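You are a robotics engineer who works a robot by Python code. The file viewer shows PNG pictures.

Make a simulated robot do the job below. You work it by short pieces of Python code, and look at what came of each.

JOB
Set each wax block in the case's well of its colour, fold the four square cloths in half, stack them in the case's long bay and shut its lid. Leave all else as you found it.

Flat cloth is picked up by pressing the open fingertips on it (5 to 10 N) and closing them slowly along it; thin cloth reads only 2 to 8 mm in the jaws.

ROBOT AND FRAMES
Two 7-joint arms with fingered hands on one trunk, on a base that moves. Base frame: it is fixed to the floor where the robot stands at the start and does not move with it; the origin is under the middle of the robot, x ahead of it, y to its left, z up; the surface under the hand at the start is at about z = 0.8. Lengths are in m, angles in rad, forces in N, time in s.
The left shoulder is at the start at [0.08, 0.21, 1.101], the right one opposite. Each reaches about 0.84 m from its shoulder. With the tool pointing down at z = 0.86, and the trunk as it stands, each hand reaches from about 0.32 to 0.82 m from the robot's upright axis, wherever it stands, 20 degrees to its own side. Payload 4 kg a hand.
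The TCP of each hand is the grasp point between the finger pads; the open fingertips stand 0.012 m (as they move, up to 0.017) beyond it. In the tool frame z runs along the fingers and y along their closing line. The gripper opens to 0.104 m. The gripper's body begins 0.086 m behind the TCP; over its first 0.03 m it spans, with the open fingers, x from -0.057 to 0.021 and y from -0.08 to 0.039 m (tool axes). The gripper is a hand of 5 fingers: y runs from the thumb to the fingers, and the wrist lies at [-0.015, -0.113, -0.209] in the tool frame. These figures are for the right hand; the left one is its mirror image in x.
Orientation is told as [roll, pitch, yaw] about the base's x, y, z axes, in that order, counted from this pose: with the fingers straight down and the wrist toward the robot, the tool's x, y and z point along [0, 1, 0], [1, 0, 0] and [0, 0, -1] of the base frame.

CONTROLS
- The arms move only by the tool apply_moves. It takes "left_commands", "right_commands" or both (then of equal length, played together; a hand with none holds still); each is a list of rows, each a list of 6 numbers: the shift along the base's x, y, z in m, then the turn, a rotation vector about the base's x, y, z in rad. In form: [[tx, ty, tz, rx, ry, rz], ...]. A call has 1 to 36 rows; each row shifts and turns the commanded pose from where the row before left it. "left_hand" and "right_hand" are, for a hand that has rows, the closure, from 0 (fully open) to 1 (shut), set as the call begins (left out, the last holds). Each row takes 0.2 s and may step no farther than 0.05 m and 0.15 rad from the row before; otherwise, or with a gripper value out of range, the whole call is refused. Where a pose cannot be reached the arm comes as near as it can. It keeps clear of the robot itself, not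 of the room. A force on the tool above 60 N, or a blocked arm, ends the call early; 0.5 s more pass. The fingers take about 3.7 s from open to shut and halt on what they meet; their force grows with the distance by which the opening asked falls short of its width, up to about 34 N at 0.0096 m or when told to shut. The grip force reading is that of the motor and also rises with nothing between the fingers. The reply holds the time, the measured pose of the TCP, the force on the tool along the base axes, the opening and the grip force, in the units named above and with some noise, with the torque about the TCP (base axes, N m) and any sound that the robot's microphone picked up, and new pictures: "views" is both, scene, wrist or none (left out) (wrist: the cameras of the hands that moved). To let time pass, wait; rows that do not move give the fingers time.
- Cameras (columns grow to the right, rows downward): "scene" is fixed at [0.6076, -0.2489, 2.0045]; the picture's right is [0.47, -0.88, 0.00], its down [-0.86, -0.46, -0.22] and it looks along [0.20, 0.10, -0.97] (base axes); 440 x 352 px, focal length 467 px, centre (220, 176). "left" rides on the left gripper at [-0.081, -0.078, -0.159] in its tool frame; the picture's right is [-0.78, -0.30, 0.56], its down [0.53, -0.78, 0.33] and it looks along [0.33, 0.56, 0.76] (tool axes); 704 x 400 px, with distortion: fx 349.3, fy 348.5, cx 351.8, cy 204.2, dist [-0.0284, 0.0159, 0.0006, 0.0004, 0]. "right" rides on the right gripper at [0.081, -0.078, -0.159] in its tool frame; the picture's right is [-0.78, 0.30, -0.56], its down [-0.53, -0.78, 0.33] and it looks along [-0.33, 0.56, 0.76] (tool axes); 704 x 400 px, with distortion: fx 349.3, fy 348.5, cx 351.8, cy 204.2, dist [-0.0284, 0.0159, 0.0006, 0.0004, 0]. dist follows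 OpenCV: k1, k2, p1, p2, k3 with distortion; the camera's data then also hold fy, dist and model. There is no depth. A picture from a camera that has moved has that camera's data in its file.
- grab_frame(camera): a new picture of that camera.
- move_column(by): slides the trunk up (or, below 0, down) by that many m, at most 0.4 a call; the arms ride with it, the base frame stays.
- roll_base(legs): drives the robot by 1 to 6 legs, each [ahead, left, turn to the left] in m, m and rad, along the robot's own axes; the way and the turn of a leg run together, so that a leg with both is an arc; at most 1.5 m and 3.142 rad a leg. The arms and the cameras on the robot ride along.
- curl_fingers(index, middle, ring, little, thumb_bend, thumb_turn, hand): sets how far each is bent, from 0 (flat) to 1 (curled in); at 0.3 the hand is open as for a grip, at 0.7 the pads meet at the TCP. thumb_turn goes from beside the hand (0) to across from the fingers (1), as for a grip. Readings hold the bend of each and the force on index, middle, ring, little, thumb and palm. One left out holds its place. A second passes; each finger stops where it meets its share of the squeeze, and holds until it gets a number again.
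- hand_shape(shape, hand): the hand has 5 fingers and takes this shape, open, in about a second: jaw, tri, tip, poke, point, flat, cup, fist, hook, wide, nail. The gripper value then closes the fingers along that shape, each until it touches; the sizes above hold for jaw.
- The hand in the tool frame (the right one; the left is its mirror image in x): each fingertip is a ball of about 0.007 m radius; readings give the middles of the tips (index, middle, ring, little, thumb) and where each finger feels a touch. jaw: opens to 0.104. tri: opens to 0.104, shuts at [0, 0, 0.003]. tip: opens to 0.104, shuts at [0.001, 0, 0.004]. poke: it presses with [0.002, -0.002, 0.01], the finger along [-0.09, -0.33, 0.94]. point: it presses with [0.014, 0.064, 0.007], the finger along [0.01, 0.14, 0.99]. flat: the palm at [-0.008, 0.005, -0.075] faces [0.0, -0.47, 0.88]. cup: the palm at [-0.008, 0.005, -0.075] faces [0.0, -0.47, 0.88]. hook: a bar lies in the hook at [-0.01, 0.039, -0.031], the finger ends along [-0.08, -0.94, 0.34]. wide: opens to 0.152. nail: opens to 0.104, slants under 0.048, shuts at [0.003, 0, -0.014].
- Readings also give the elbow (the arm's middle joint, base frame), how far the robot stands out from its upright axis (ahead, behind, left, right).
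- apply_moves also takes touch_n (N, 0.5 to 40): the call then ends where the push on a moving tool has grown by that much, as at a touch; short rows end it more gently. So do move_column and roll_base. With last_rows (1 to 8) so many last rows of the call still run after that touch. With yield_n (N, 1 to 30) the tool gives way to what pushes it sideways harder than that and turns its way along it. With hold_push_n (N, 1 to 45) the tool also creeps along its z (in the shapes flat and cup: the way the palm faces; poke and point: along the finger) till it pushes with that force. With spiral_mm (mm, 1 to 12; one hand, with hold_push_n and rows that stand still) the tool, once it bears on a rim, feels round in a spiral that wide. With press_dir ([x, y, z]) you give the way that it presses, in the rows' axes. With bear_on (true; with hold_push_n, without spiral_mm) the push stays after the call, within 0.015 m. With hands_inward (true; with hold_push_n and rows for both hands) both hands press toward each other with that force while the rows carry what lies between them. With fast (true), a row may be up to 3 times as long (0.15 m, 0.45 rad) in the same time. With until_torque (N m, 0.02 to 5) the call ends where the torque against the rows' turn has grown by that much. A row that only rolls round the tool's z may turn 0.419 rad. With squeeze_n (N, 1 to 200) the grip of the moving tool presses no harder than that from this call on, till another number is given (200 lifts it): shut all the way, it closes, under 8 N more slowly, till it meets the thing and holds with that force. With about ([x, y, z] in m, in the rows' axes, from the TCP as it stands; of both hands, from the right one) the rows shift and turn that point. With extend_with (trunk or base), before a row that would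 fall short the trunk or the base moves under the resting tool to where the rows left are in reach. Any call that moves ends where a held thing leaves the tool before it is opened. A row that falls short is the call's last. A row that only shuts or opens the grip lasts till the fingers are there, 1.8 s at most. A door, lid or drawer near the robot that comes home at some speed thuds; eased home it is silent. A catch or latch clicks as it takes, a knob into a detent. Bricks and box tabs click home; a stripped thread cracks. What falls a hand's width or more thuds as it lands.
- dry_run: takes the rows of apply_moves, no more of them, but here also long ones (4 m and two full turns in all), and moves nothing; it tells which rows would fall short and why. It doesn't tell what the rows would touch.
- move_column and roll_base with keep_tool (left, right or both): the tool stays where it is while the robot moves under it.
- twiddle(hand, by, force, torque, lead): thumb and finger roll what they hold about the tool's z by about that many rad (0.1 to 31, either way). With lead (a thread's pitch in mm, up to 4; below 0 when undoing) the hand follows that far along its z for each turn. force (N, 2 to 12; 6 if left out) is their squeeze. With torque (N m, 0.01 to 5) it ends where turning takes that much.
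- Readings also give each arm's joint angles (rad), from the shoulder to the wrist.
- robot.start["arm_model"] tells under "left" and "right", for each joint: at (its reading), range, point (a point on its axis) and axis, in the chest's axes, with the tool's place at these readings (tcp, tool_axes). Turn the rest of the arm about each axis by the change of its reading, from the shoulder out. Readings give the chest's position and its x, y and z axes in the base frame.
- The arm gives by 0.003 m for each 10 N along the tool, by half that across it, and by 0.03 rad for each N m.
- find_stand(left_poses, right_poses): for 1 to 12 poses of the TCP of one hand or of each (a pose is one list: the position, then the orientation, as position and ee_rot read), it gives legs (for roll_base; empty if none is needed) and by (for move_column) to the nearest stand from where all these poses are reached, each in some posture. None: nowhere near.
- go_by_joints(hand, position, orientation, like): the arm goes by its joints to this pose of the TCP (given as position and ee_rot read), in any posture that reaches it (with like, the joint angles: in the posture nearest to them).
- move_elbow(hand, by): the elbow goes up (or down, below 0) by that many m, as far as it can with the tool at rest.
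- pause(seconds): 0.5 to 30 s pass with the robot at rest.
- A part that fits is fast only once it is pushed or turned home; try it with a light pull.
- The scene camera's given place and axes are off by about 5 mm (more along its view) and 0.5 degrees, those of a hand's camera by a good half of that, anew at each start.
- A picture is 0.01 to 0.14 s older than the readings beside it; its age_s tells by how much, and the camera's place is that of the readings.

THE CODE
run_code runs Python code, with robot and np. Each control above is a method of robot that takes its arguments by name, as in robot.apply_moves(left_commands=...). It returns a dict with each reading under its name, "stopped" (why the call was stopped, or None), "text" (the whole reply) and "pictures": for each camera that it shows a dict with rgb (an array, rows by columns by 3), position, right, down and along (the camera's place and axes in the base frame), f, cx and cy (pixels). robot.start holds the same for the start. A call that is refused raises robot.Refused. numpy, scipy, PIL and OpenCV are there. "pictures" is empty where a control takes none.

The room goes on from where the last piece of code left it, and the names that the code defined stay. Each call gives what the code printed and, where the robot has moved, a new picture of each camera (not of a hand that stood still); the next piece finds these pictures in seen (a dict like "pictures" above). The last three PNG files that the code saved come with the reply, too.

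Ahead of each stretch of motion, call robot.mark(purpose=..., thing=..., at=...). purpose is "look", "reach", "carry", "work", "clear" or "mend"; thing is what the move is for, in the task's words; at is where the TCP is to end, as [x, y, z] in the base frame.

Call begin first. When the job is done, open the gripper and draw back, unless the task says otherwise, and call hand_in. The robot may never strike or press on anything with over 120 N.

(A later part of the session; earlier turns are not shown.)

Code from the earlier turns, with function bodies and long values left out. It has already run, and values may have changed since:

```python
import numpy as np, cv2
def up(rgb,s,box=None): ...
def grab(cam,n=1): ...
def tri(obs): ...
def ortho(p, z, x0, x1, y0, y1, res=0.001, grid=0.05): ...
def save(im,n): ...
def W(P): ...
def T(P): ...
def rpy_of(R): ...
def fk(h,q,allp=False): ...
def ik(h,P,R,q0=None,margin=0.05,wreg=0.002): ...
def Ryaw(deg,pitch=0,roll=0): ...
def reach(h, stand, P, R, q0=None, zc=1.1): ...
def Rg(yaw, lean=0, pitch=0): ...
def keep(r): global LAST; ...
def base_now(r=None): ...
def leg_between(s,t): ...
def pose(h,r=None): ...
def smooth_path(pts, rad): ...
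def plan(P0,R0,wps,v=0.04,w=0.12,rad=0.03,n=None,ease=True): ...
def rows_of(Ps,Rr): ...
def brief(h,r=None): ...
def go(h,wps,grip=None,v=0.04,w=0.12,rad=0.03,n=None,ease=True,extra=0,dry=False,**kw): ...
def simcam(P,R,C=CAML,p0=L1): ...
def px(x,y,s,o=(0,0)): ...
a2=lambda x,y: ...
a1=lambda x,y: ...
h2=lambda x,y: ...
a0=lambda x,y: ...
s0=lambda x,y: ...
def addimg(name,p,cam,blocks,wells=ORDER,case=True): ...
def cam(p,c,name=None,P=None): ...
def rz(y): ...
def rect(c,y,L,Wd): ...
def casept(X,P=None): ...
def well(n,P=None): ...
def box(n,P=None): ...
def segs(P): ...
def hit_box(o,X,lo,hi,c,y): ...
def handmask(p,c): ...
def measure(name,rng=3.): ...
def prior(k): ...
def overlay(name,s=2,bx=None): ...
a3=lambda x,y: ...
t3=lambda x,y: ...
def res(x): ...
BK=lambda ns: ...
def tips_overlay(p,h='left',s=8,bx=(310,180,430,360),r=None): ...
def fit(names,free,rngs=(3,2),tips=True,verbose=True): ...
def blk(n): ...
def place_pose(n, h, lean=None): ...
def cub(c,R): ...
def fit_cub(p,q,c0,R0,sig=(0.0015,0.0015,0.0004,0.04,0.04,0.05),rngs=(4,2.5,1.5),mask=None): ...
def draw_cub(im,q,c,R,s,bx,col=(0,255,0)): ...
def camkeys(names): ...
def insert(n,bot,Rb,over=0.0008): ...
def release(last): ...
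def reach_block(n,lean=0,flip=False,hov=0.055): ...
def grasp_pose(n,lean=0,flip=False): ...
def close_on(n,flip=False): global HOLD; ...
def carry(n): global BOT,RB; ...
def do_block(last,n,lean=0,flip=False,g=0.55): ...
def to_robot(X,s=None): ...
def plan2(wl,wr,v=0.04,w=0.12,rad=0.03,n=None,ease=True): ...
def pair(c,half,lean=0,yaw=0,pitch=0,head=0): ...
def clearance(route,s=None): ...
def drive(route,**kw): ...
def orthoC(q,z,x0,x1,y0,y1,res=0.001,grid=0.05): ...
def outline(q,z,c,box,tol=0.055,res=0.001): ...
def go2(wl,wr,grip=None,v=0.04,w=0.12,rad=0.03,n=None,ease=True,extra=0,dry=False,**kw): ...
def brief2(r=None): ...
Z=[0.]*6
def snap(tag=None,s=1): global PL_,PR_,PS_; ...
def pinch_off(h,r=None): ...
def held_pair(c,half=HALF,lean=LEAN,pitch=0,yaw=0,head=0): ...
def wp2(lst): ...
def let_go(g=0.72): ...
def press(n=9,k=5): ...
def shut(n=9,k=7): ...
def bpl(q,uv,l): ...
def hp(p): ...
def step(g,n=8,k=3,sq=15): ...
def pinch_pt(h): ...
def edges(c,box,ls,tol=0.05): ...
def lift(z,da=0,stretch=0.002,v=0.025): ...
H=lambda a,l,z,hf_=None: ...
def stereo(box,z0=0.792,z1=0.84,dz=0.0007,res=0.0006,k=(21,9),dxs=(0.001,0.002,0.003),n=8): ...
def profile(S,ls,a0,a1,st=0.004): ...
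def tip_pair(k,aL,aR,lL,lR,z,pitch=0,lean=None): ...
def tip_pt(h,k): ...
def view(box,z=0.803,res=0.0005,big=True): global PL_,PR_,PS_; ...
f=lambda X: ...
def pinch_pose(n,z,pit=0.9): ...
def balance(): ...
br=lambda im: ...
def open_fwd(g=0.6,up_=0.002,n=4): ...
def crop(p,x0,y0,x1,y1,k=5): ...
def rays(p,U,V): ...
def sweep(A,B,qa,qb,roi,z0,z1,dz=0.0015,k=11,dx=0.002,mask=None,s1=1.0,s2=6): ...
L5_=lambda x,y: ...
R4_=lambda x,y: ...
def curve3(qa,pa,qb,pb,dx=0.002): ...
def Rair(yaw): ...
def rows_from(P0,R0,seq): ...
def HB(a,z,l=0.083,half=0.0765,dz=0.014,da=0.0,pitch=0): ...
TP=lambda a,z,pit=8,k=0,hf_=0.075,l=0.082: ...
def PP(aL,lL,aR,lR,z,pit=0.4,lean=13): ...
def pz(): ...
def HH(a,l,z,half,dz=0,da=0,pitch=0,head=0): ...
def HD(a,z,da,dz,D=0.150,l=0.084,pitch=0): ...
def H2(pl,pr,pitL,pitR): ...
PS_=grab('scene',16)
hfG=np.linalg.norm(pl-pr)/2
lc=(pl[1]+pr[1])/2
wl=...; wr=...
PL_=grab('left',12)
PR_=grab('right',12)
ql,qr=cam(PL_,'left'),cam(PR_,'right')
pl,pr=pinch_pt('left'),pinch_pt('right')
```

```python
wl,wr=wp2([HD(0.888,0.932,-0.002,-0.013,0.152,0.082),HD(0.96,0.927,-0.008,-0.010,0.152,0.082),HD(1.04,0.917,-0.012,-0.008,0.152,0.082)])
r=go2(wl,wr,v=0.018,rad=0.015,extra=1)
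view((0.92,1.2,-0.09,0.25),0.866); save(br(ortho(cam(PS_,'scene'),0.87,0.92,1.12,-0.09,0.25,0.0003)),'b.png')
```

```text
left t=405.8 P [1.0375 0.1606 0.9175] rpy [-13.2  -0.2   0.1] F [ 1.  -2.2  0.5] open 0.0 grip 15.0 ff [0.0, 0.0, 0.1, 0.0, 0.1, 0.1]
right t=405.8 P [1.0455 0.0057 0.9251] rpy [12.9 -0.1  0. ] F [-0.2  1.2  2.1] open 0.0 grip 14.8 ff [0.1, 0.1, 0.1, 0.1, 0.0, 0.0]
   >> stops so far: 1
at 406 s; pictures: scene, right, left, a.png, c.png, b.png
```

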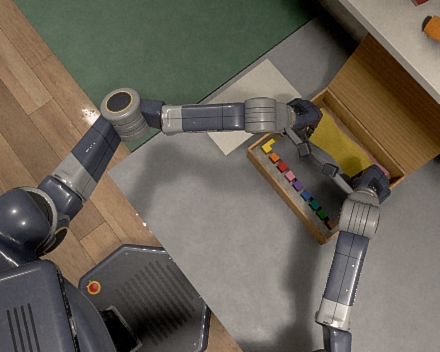

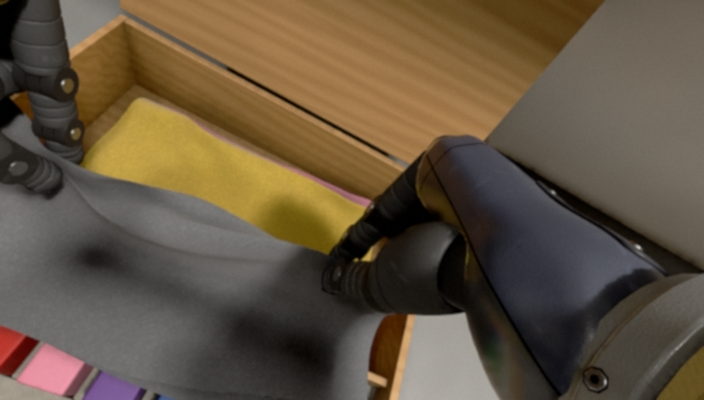

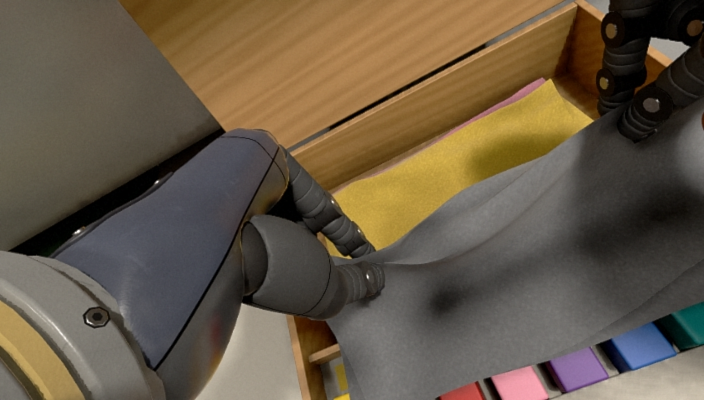

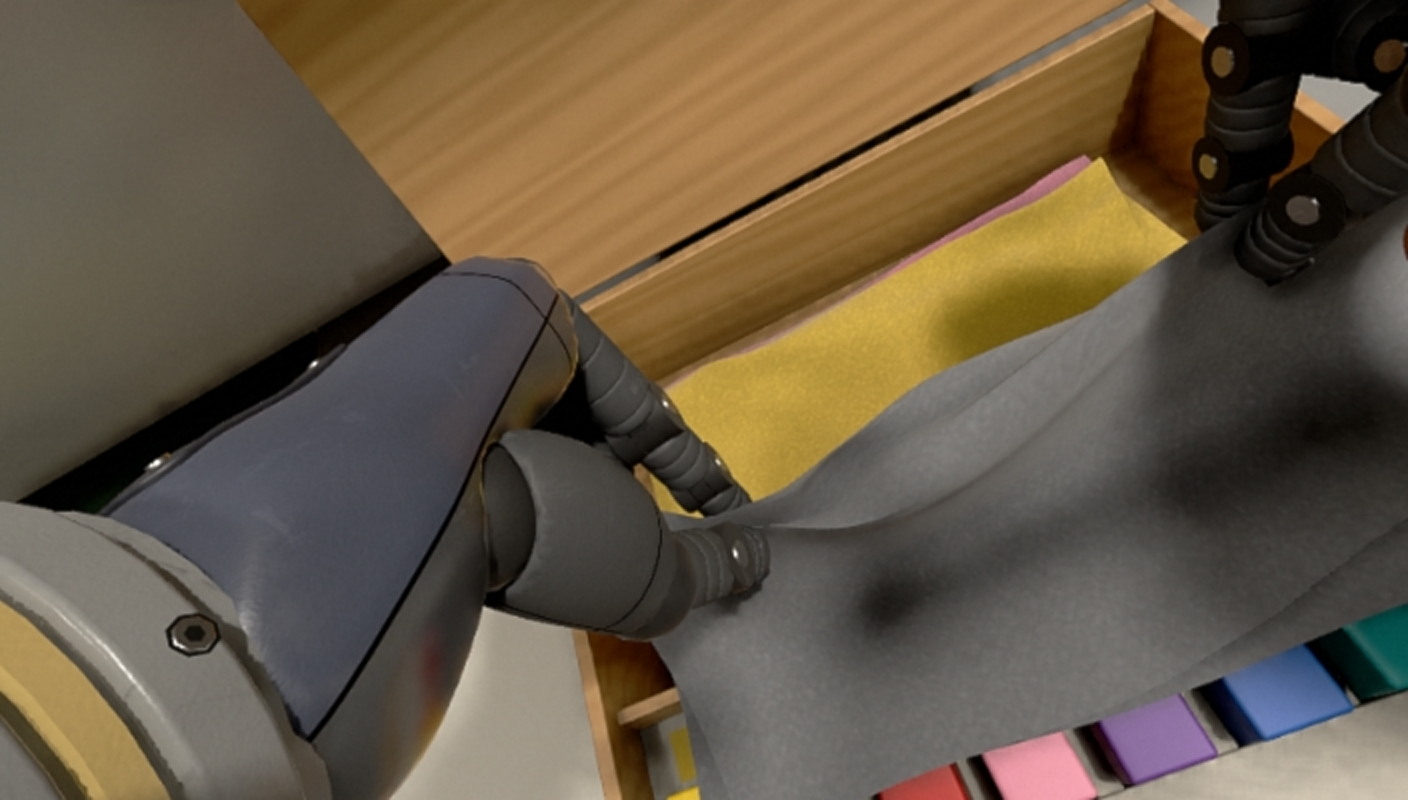

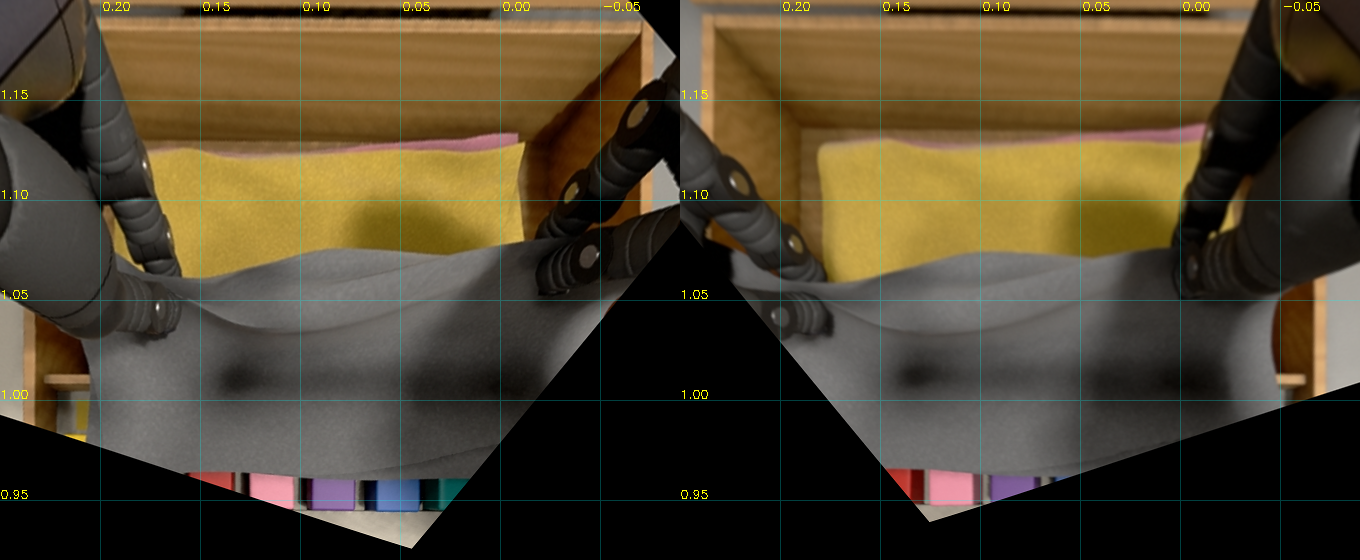

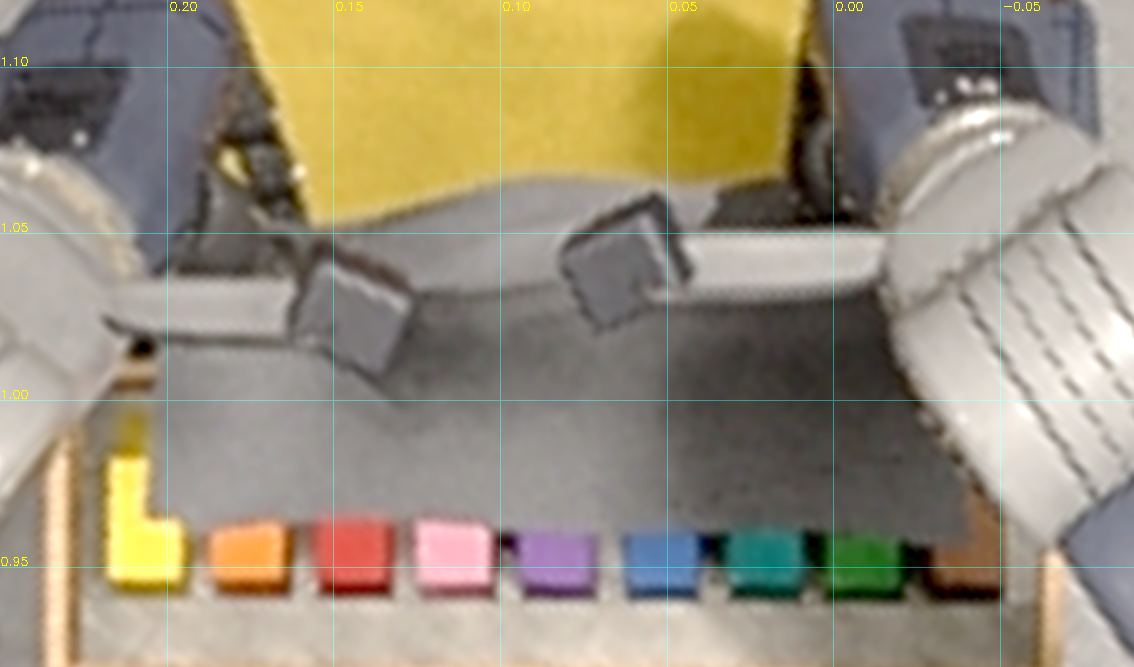

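```python
wl,wr=wp2([H2((1.068,0.158,0.880),(1.081,0.007,0.889),0,0),H2((1.098,0.158,0.852),(1.111,0.007,0.859),0,-4),H2((1.122,0.158,0.832),(1.134,0.007,0.836),0,-10)])
print(wl[-1][0],wr[-1][0])
r=go2(wl,wr,v=0.013,rad=0.015,extra=2)
view((0.98,1.2,-0.09,0.25),0.815); save(br(ortho(cam(PS_,'scene'),0.815,0.98,1.2,-0.09,0.25,0.0003)),'b.png'); save(br(up(PL_['rgb'],2)),'a.png')
```

```text
0.1518 0.1517 0.1515 [1.1255 0.1602 0.836 ] [1.1331 0.0054 0.8403]
left t=409.4 P [1.1251 0.1609 0.8361] rpy [-12.7   0.2  -0. ] F [ 0.4 -1.5  1.6] open 0.0 grip 14.9 ff [0.0, 0.0, 0.0, 0.0, 0.0, 0.0]
right t=409.4 P [1.1339 0.0055 0.8405] rpy [13.1 -9.8 -2.4] F [0.8 1.4 0.7] open 0.0 grip 14.9 ff [0.0, 0.0, 0.1, 0.0, 0.0, 0.0]
   >> stops so far: 1
at 409 s; pictures: scene, right, left, c.png, b.png, a.png
```

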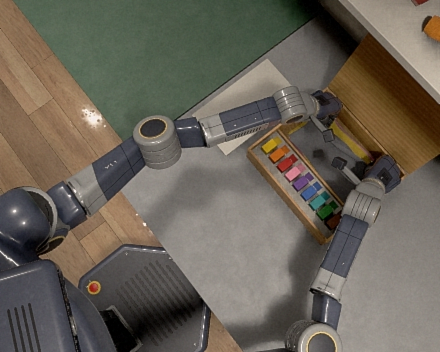

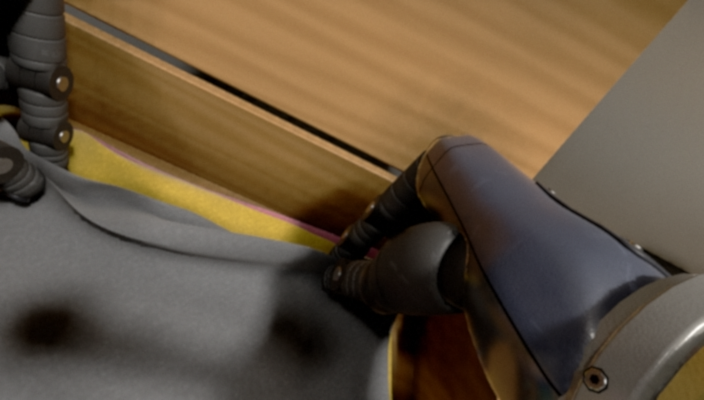

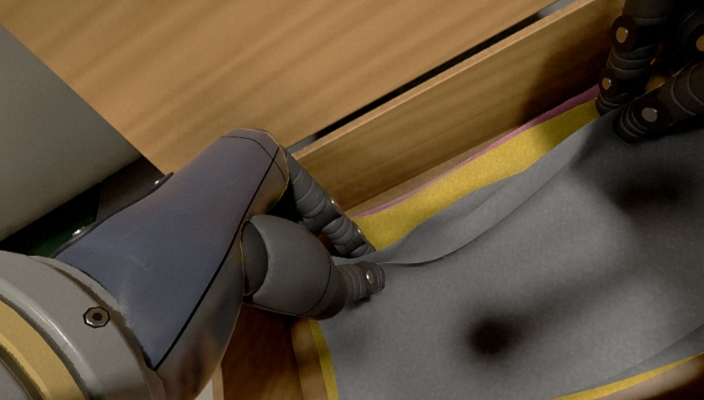

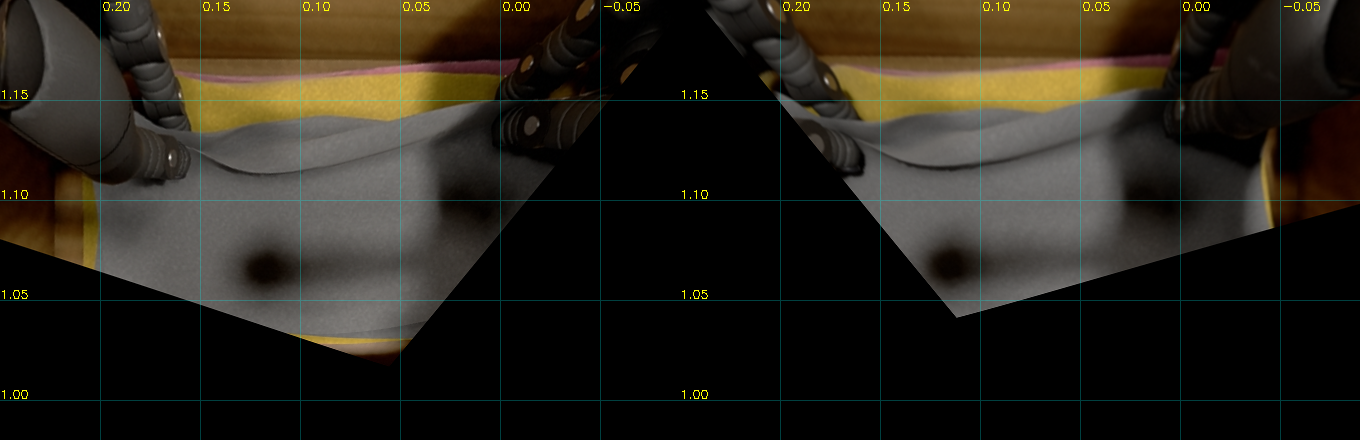

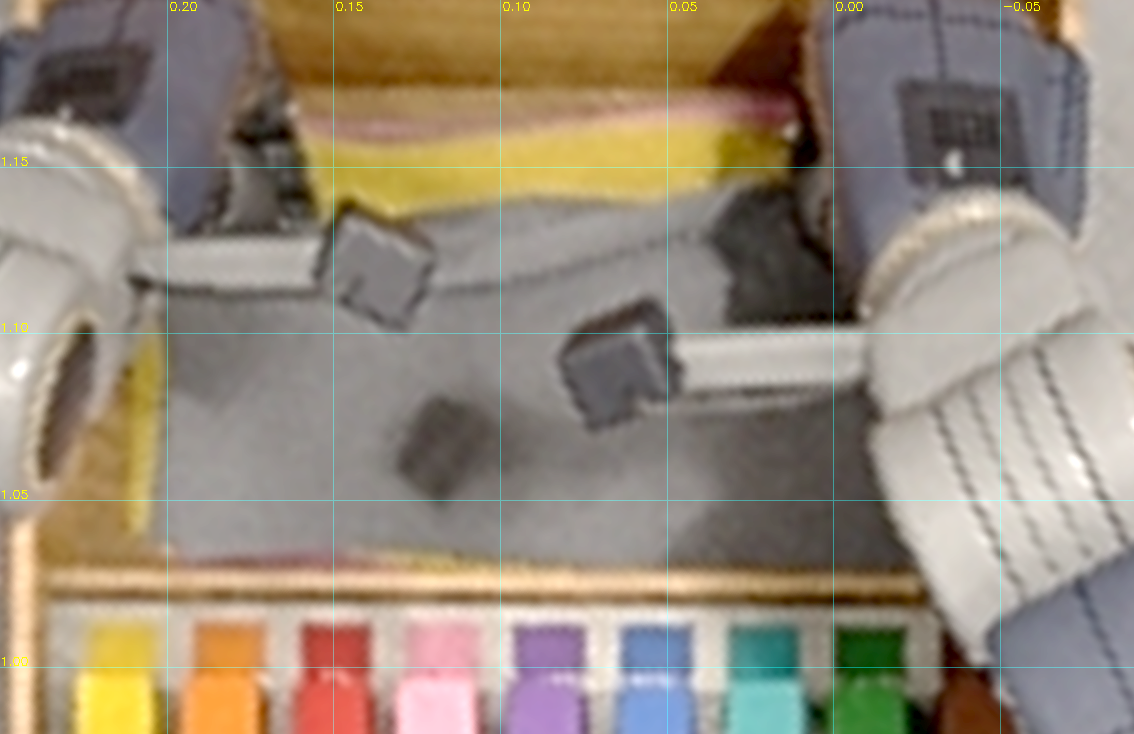

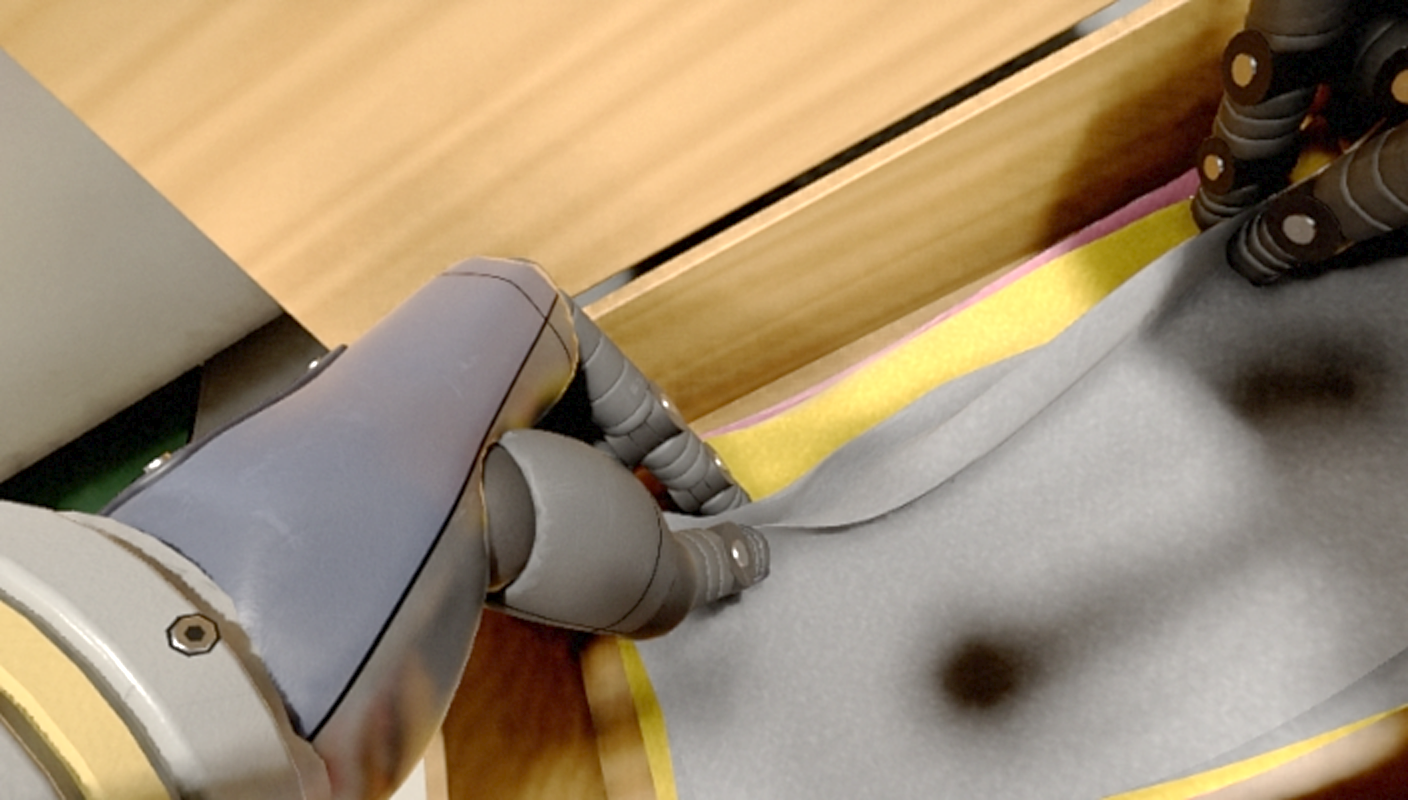

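```python
robot.mark(purpose="clear",thing="grey cloth",at=W(np.array([1.06,0.18,0.96])).tolist())
r=keep(robot.apply_moves(left_commands=[Z]*4,right_commands=[Z]*4,left_hand=0.78,right_hand=0.82)); brief2()
(PLh,RLh),(PRh,RRh)=pose('left'),pose('right'); pe=pair([1.06,0.10,0.955],0.08,13)
r=go2([(PLh+[0.008,0,0.055],RLh),pe[0]],[(PRh+[0.003,0,0.05],RRh),pe[1]],v=0.025,rad=0.025,extra=1)
view((0.98,1.2,-0.09,0.25),0.815); save(br(up(PR_['rgb'],2)),'b.png'); save(br(up(PL_['rgb'],2)),'a.png')
```

```text
left t=411.0 P [1.125  0.1608 0.836 ] rpy [-12.8   0.2   0. ] F [ 0.5 -1.5  1.8] open 0.0234 grip 0.2 ff [0.1, 0.0, 0.0, 0.0, 0.0, 0.1]
right t=411.0 P [1.1339 0.0054 0.8406] rpy [13.1 -9.8 -2.4] F [0.8 1.3 0.8] open 0.0198 grip 0.0 ff [0.0, 0.1, 0.1, 0.0, 0.0, 0.0]
   >> stops so far: 1
left t=413.9 P [1.0602 0.1788 0.9543] rpy [-13.1  -0.2   0. ] F [ 1.8 -1.2  0.8] open 0.0234 grip 0.0 ff [0.0, 0.1, 0.1, 0.0, 0.0, 0.0]
right t=413.9 P [1.0596 0.0203 0.9549] rpy [13.1 -0.2  0. ] F [3.5 1.5 0.7] open 0.0198 grip 0.0 ff [0.0, 0.1, 0.0, 0.1, 0.1, 0.1]
   >> stops so far: 1
at 414 s; pictures: scene, right, left, c.png, b.png, a.png
```

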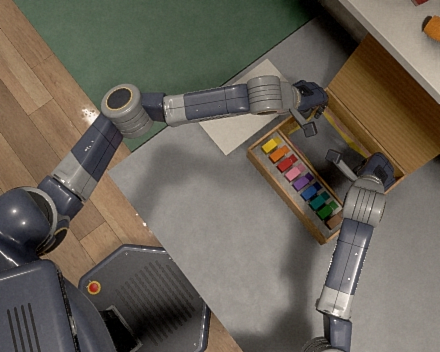

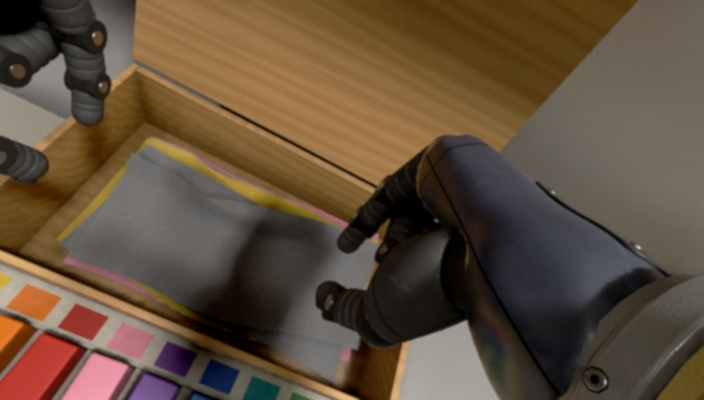

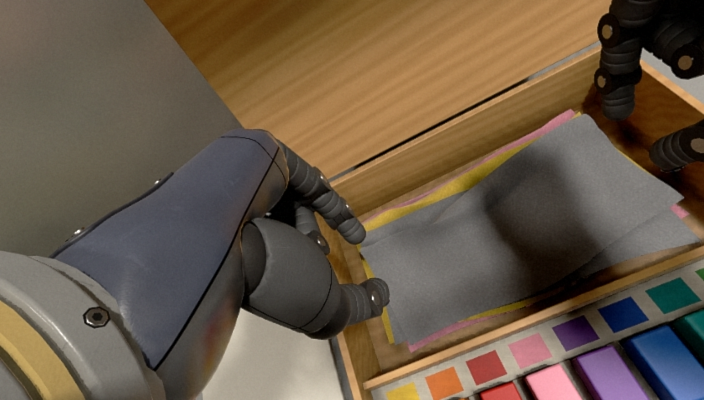

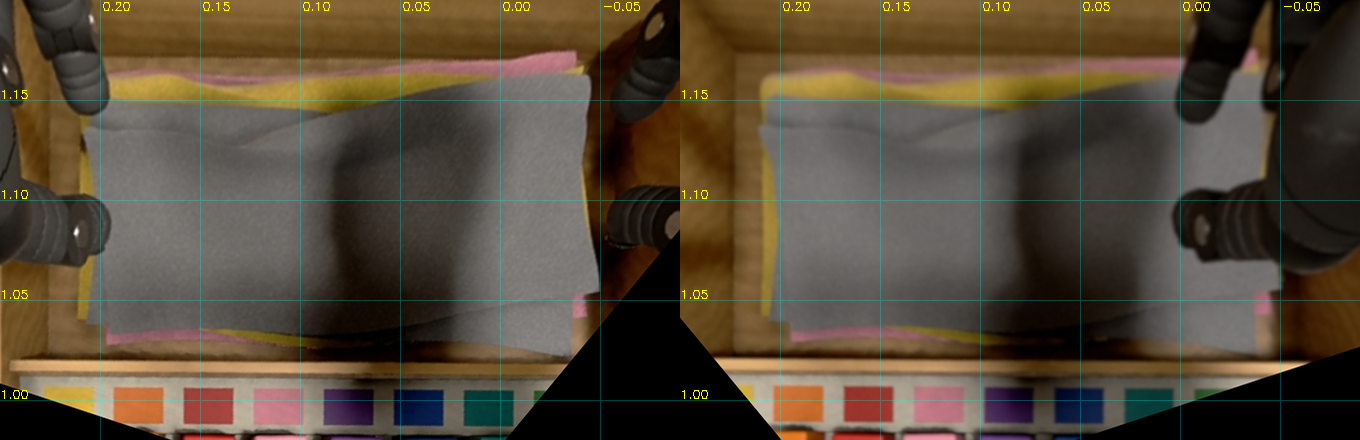

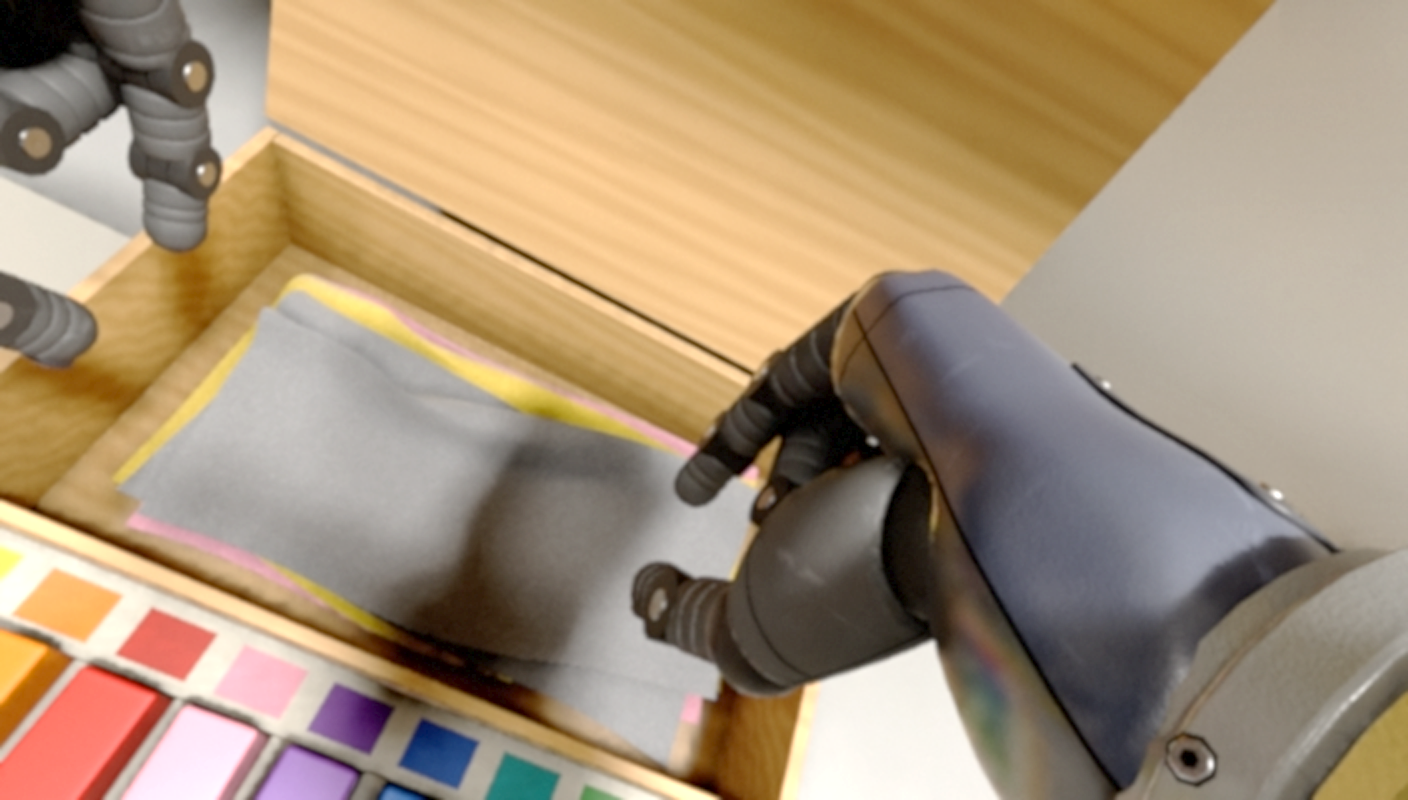

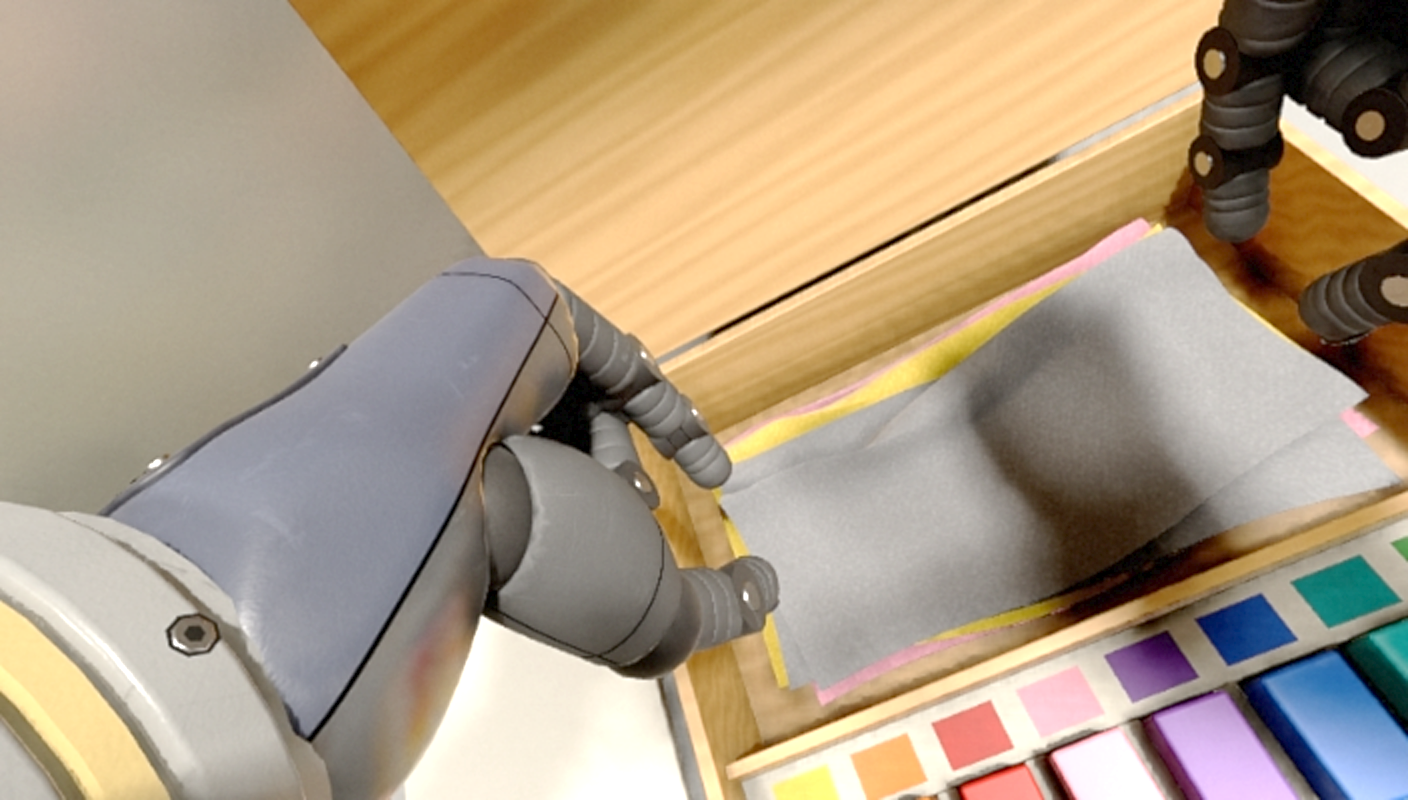

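```python
S=stereo((1.01,1.18,-0.06,0.22),0.798,0.85,k=(25,15),n=24)
profile(S,[0.19,0.16,0.13,0.10,0.07,0.04,0.02,0.0,-0.02],1.03,1.17,0.006)
w_=S[4].shape[1]//2; save(up(np.vstack([br(S[4][:,:w_]),S[4][:,w_:]]),2),'a.png')
PL_=grab('left',8); PR_=grab('right',8); ql,qr=cam(PL_,'left'),cam(PR_,'right')
for nm,a,b in [('top R',(684,198.5),(357,350)),('under R',(699.5,241),(334,384)),('pink R',(690,214),(349,362)),('L',(395,344),(58,244))]: print(nm,tri([(ql,a),(qr,b)]))
```

```text
stereo (np.float32(0.83046186), 0.001)
a    1030 1036 1042 1048 1054 1060 1066 1072 1078 1084 1090 1096 1102 1108 1114 1120 1126 1132 1138 1144 1150 1156 1162 1168
0.19   10    9    1   16   16   17   16   19   27    .    .   42   40   16   16   37   24   22   14    2    1   51   11    4
0.16   14    9   11    .    .   15   14   14   13   12   12   12   12   14   12   21   31   26   24   26   30   23   43   33
0.13    1   44   12   16   14   12    8   14   11   12   13   12   12   12   23   14    1   26   26   23   22   21   43   34
0.10   12   11   12    .   14   14   36    7   14   12   12   12   12   14   31   32   28   32   23   23   23   22   13    1
0.07    4   14   12   13   12   14   13   13   12   12   10   10    8    9    8    5   19   30   53   50   42   53   44   33
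0.04   25   13   17   14   14   13   13   14   14   13   12   13   12   12   13   14   17   48   36   28   42   32   30   21
0.02    1   14   11   14   10    8   11   14   14   13   13   12   14   14   16   16   17   25   20   51   42   32   23   13
0.00    1   11   51   39   15   14    8    .    .    .    .    .    .   28   24   19   16    .    .    .    .    .   42   31
-0.02   16    1   12   12   14    3    .    .    .    .    .    .    .   42   40   16   15    .    .    .    .    .    .    .
top R (array([ 1.0559, -0.0523,  0.8093]), [array([-0.8, -0.8]), array([-0.3,  0.9])])
under R (array([ 1.0248, -0.0454,  0.7945]), [array([-0.2, -0.2]), array([-0.1,  0.2])])
pink R (array([ 1.0446, -0.0501,  0.8037]), [array([-0.9, -0.9]), array([-0.3,  0.9])])
L (array([1.0403, 0.2081, 0.8094]), [array([-0.3, -0.6]), array([-0.4,  0.6])])
at 414 s; pictures: a.png
```

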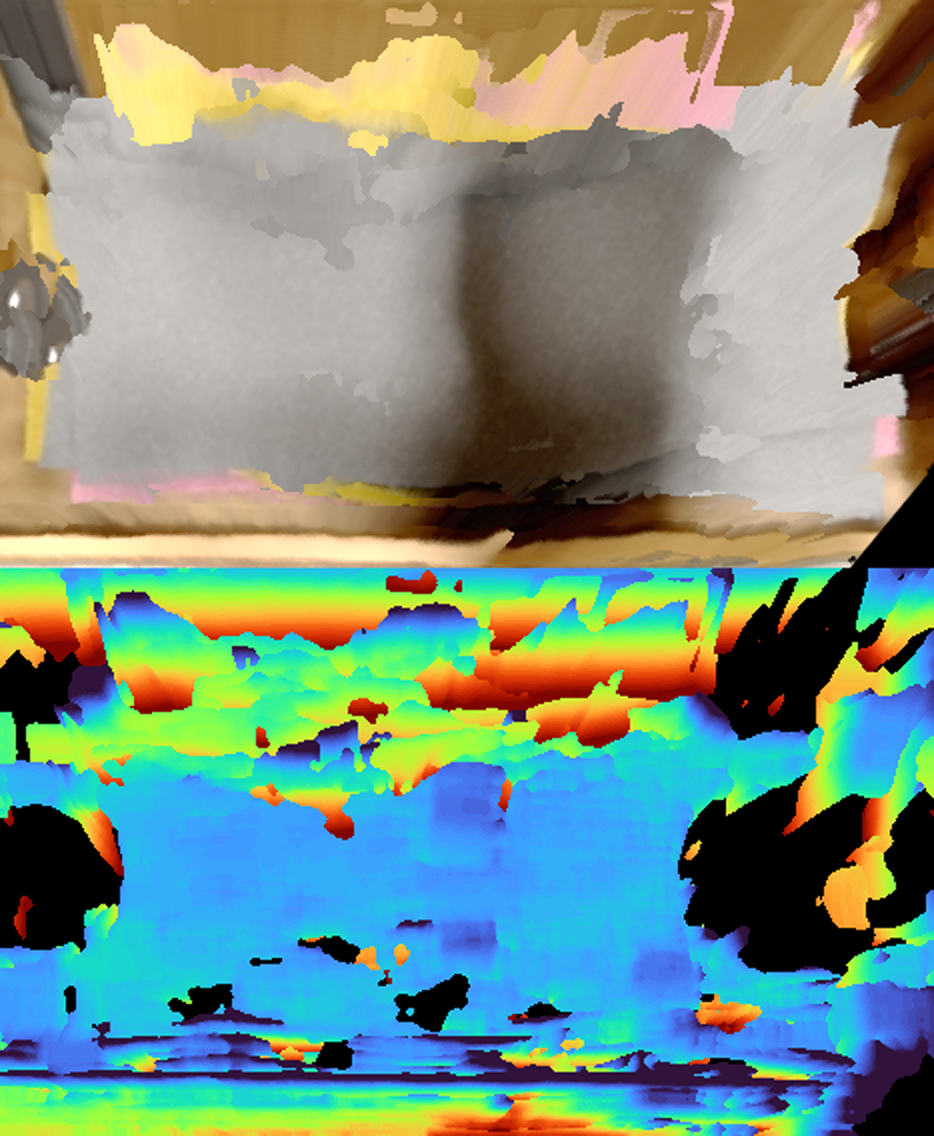

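```python
robot.mark(purpose="work",thing="grey cloth (even the corner)",at=W(np.array([1.07,0.007,0.825])).tolist())
Rs=Rg(0,13,15); tipc=np.array([0.001,0.0085,0.0042]); TI=lambda a,z,l=0.008:(np.array([a,l,z])-Rs@tipc,Rs)
r=go('right',[TI(1.098,0.86),TI(1.098,0.8195)],v=0.022,rad=0.02,grip=0.95,extra=1); print(tip_pt('right',0),tip_pt('right',4))
P,R=pose('right'); r=go('right',[(P+[-0.012,0.001,0],None)],n=3,ease=False,extra=1); print(tip_pt('right',0))
view((0.98,1.2,-0.09,0.25),0.81)
```

```text
right t=416.0 P [1.0924 0.0062 0.8251] rpy [13.6 14.9  3.5] F [2.3 1.7 2.1] open 0.0067 grip 0.2 ff [0.0, 0.0, 0.0, 0.0, 0.0, 0.1] stop None
   >> right joints allow a turn about the tool's z of: [0.175, 0.0]
   >> stops so far: 1
[1.1009 0.0092 0.8191] [1.0817 0.0053 0.8256]
right t=417.7 P [1.0787 0.0068 0.8254] rpy [13.6 14.9  3.4] F [2.  3.  0.5] open 0.0051 grip 0.0 ff [0.0, 0.1, 0.0, 0.0, 0.0, 0.0] stop None
   >> right joints allow a turn about the tool's z of: [0.524, -0.349]
   >> stops so far: 1
[1.0872 0.0097 0.8194]
at 418 s; pictures: scene, right, a.png, c.png
```

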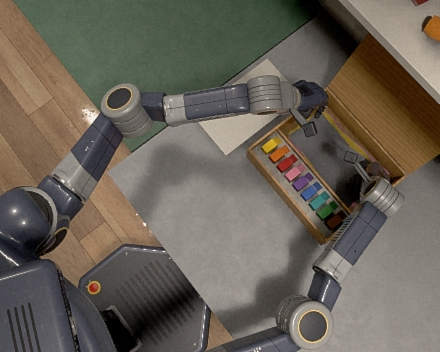

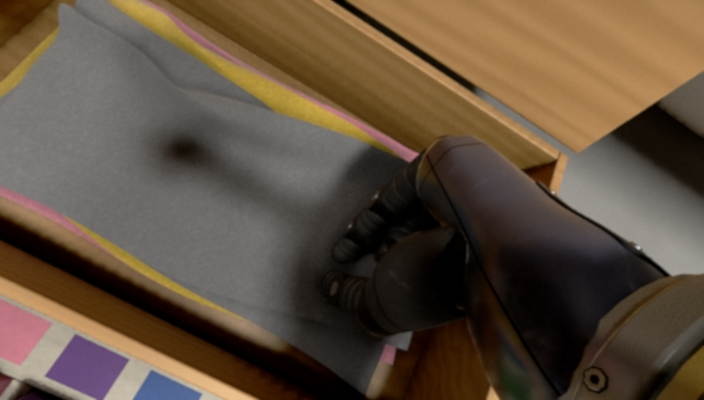

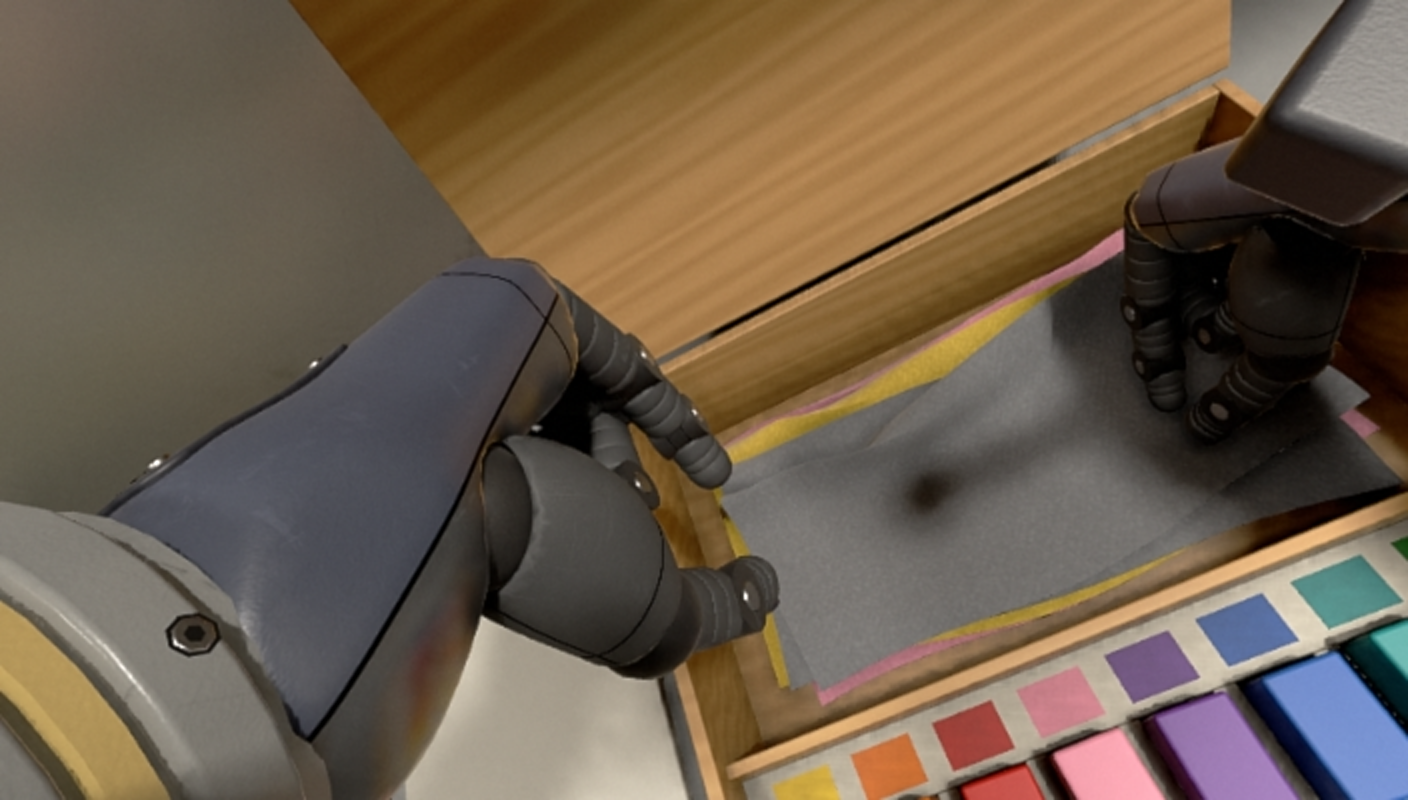

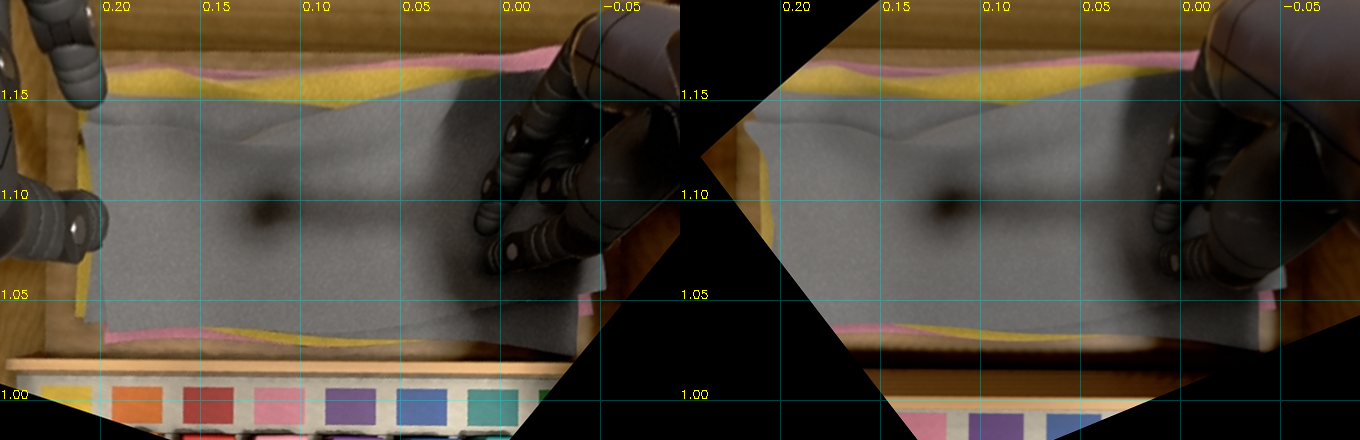

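```python
r=keep(robot.apply_moves(right_commands=[[0,0,-0.0022,0,0,0],Z]+[W(np.array([-0.0035,0.0003,0])).tolist()+[0,0,0]]*3+[Z])); brief('right'); print(tip_pt('right',0))
view((0.98,1.2,-0.09,0.25),0.81)
```

```text
right t=418.9 P [1.0678 0.0073 0.8231] rpy [13.5 14.8  3.4] F [2.9 2.6 2. ] open 0.0058 grip 0.0 ff [0.0, 0.1, 0.0, 0.0, 0.0, 0.1] stop None
   >> right joints allow a turn about the tool's z of: [0.698, -0.524]
   >> stops so far: 1
[1.0763 0.0102 0.8172]
at 419 s; pictures: scene, right, a.png, c.png
```

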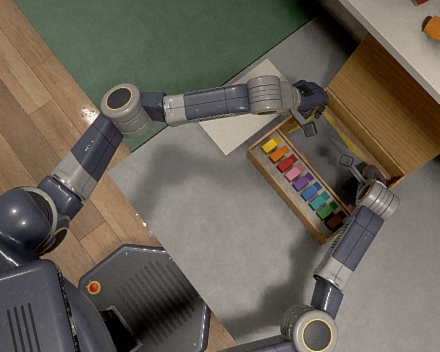

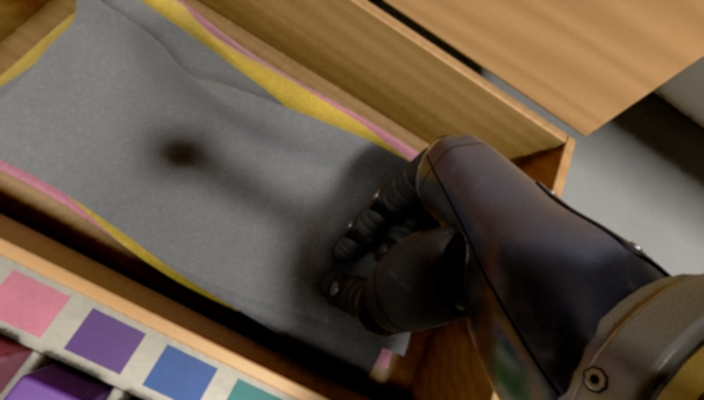

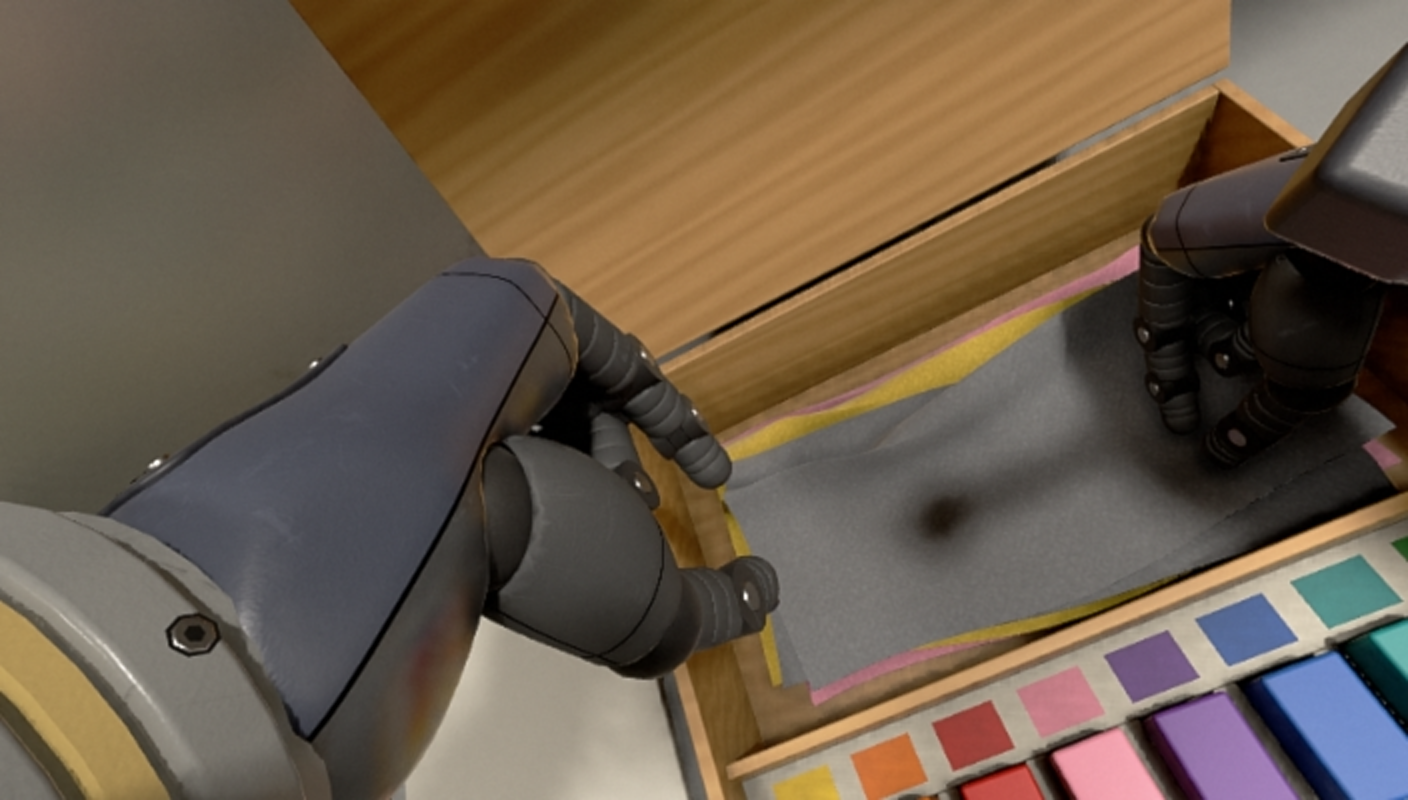

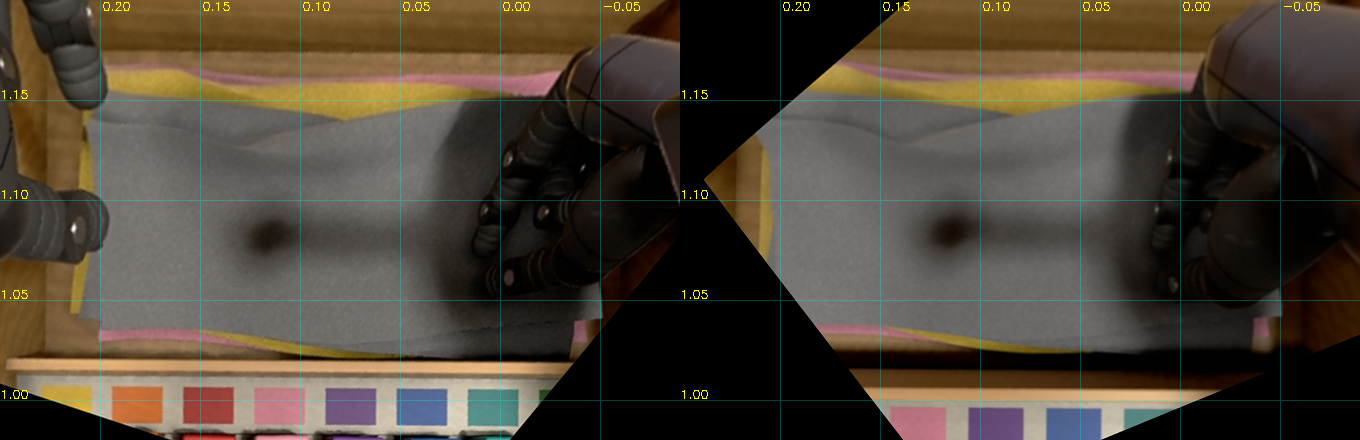

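```python
brief2()
print(base_now())
```

```text
left t=418.9 P [1.0602 0.1789 0.9545] rpy [-13.1  -0.2   0. ] F [ 1.3 -1.4  0.5] open 0.0234 grip 0.1 ff [0.0, 0.0, 0.0, 0.0, 0.0, 0.1]
right t=418.9 P [1.0678 0.0073 0.8231] rpy [13.5 14.8  3.4] F [2.9 2.6 2. ] open 0.0058 grip 0.0 ff [0.0, 0.1, 0.0, 0.0, 0.0, 0.1]
   >> stops so far: 1
[0.3528 0.1213 0.4255]
at 419 s; pictures: none, as the robot has not moved
```

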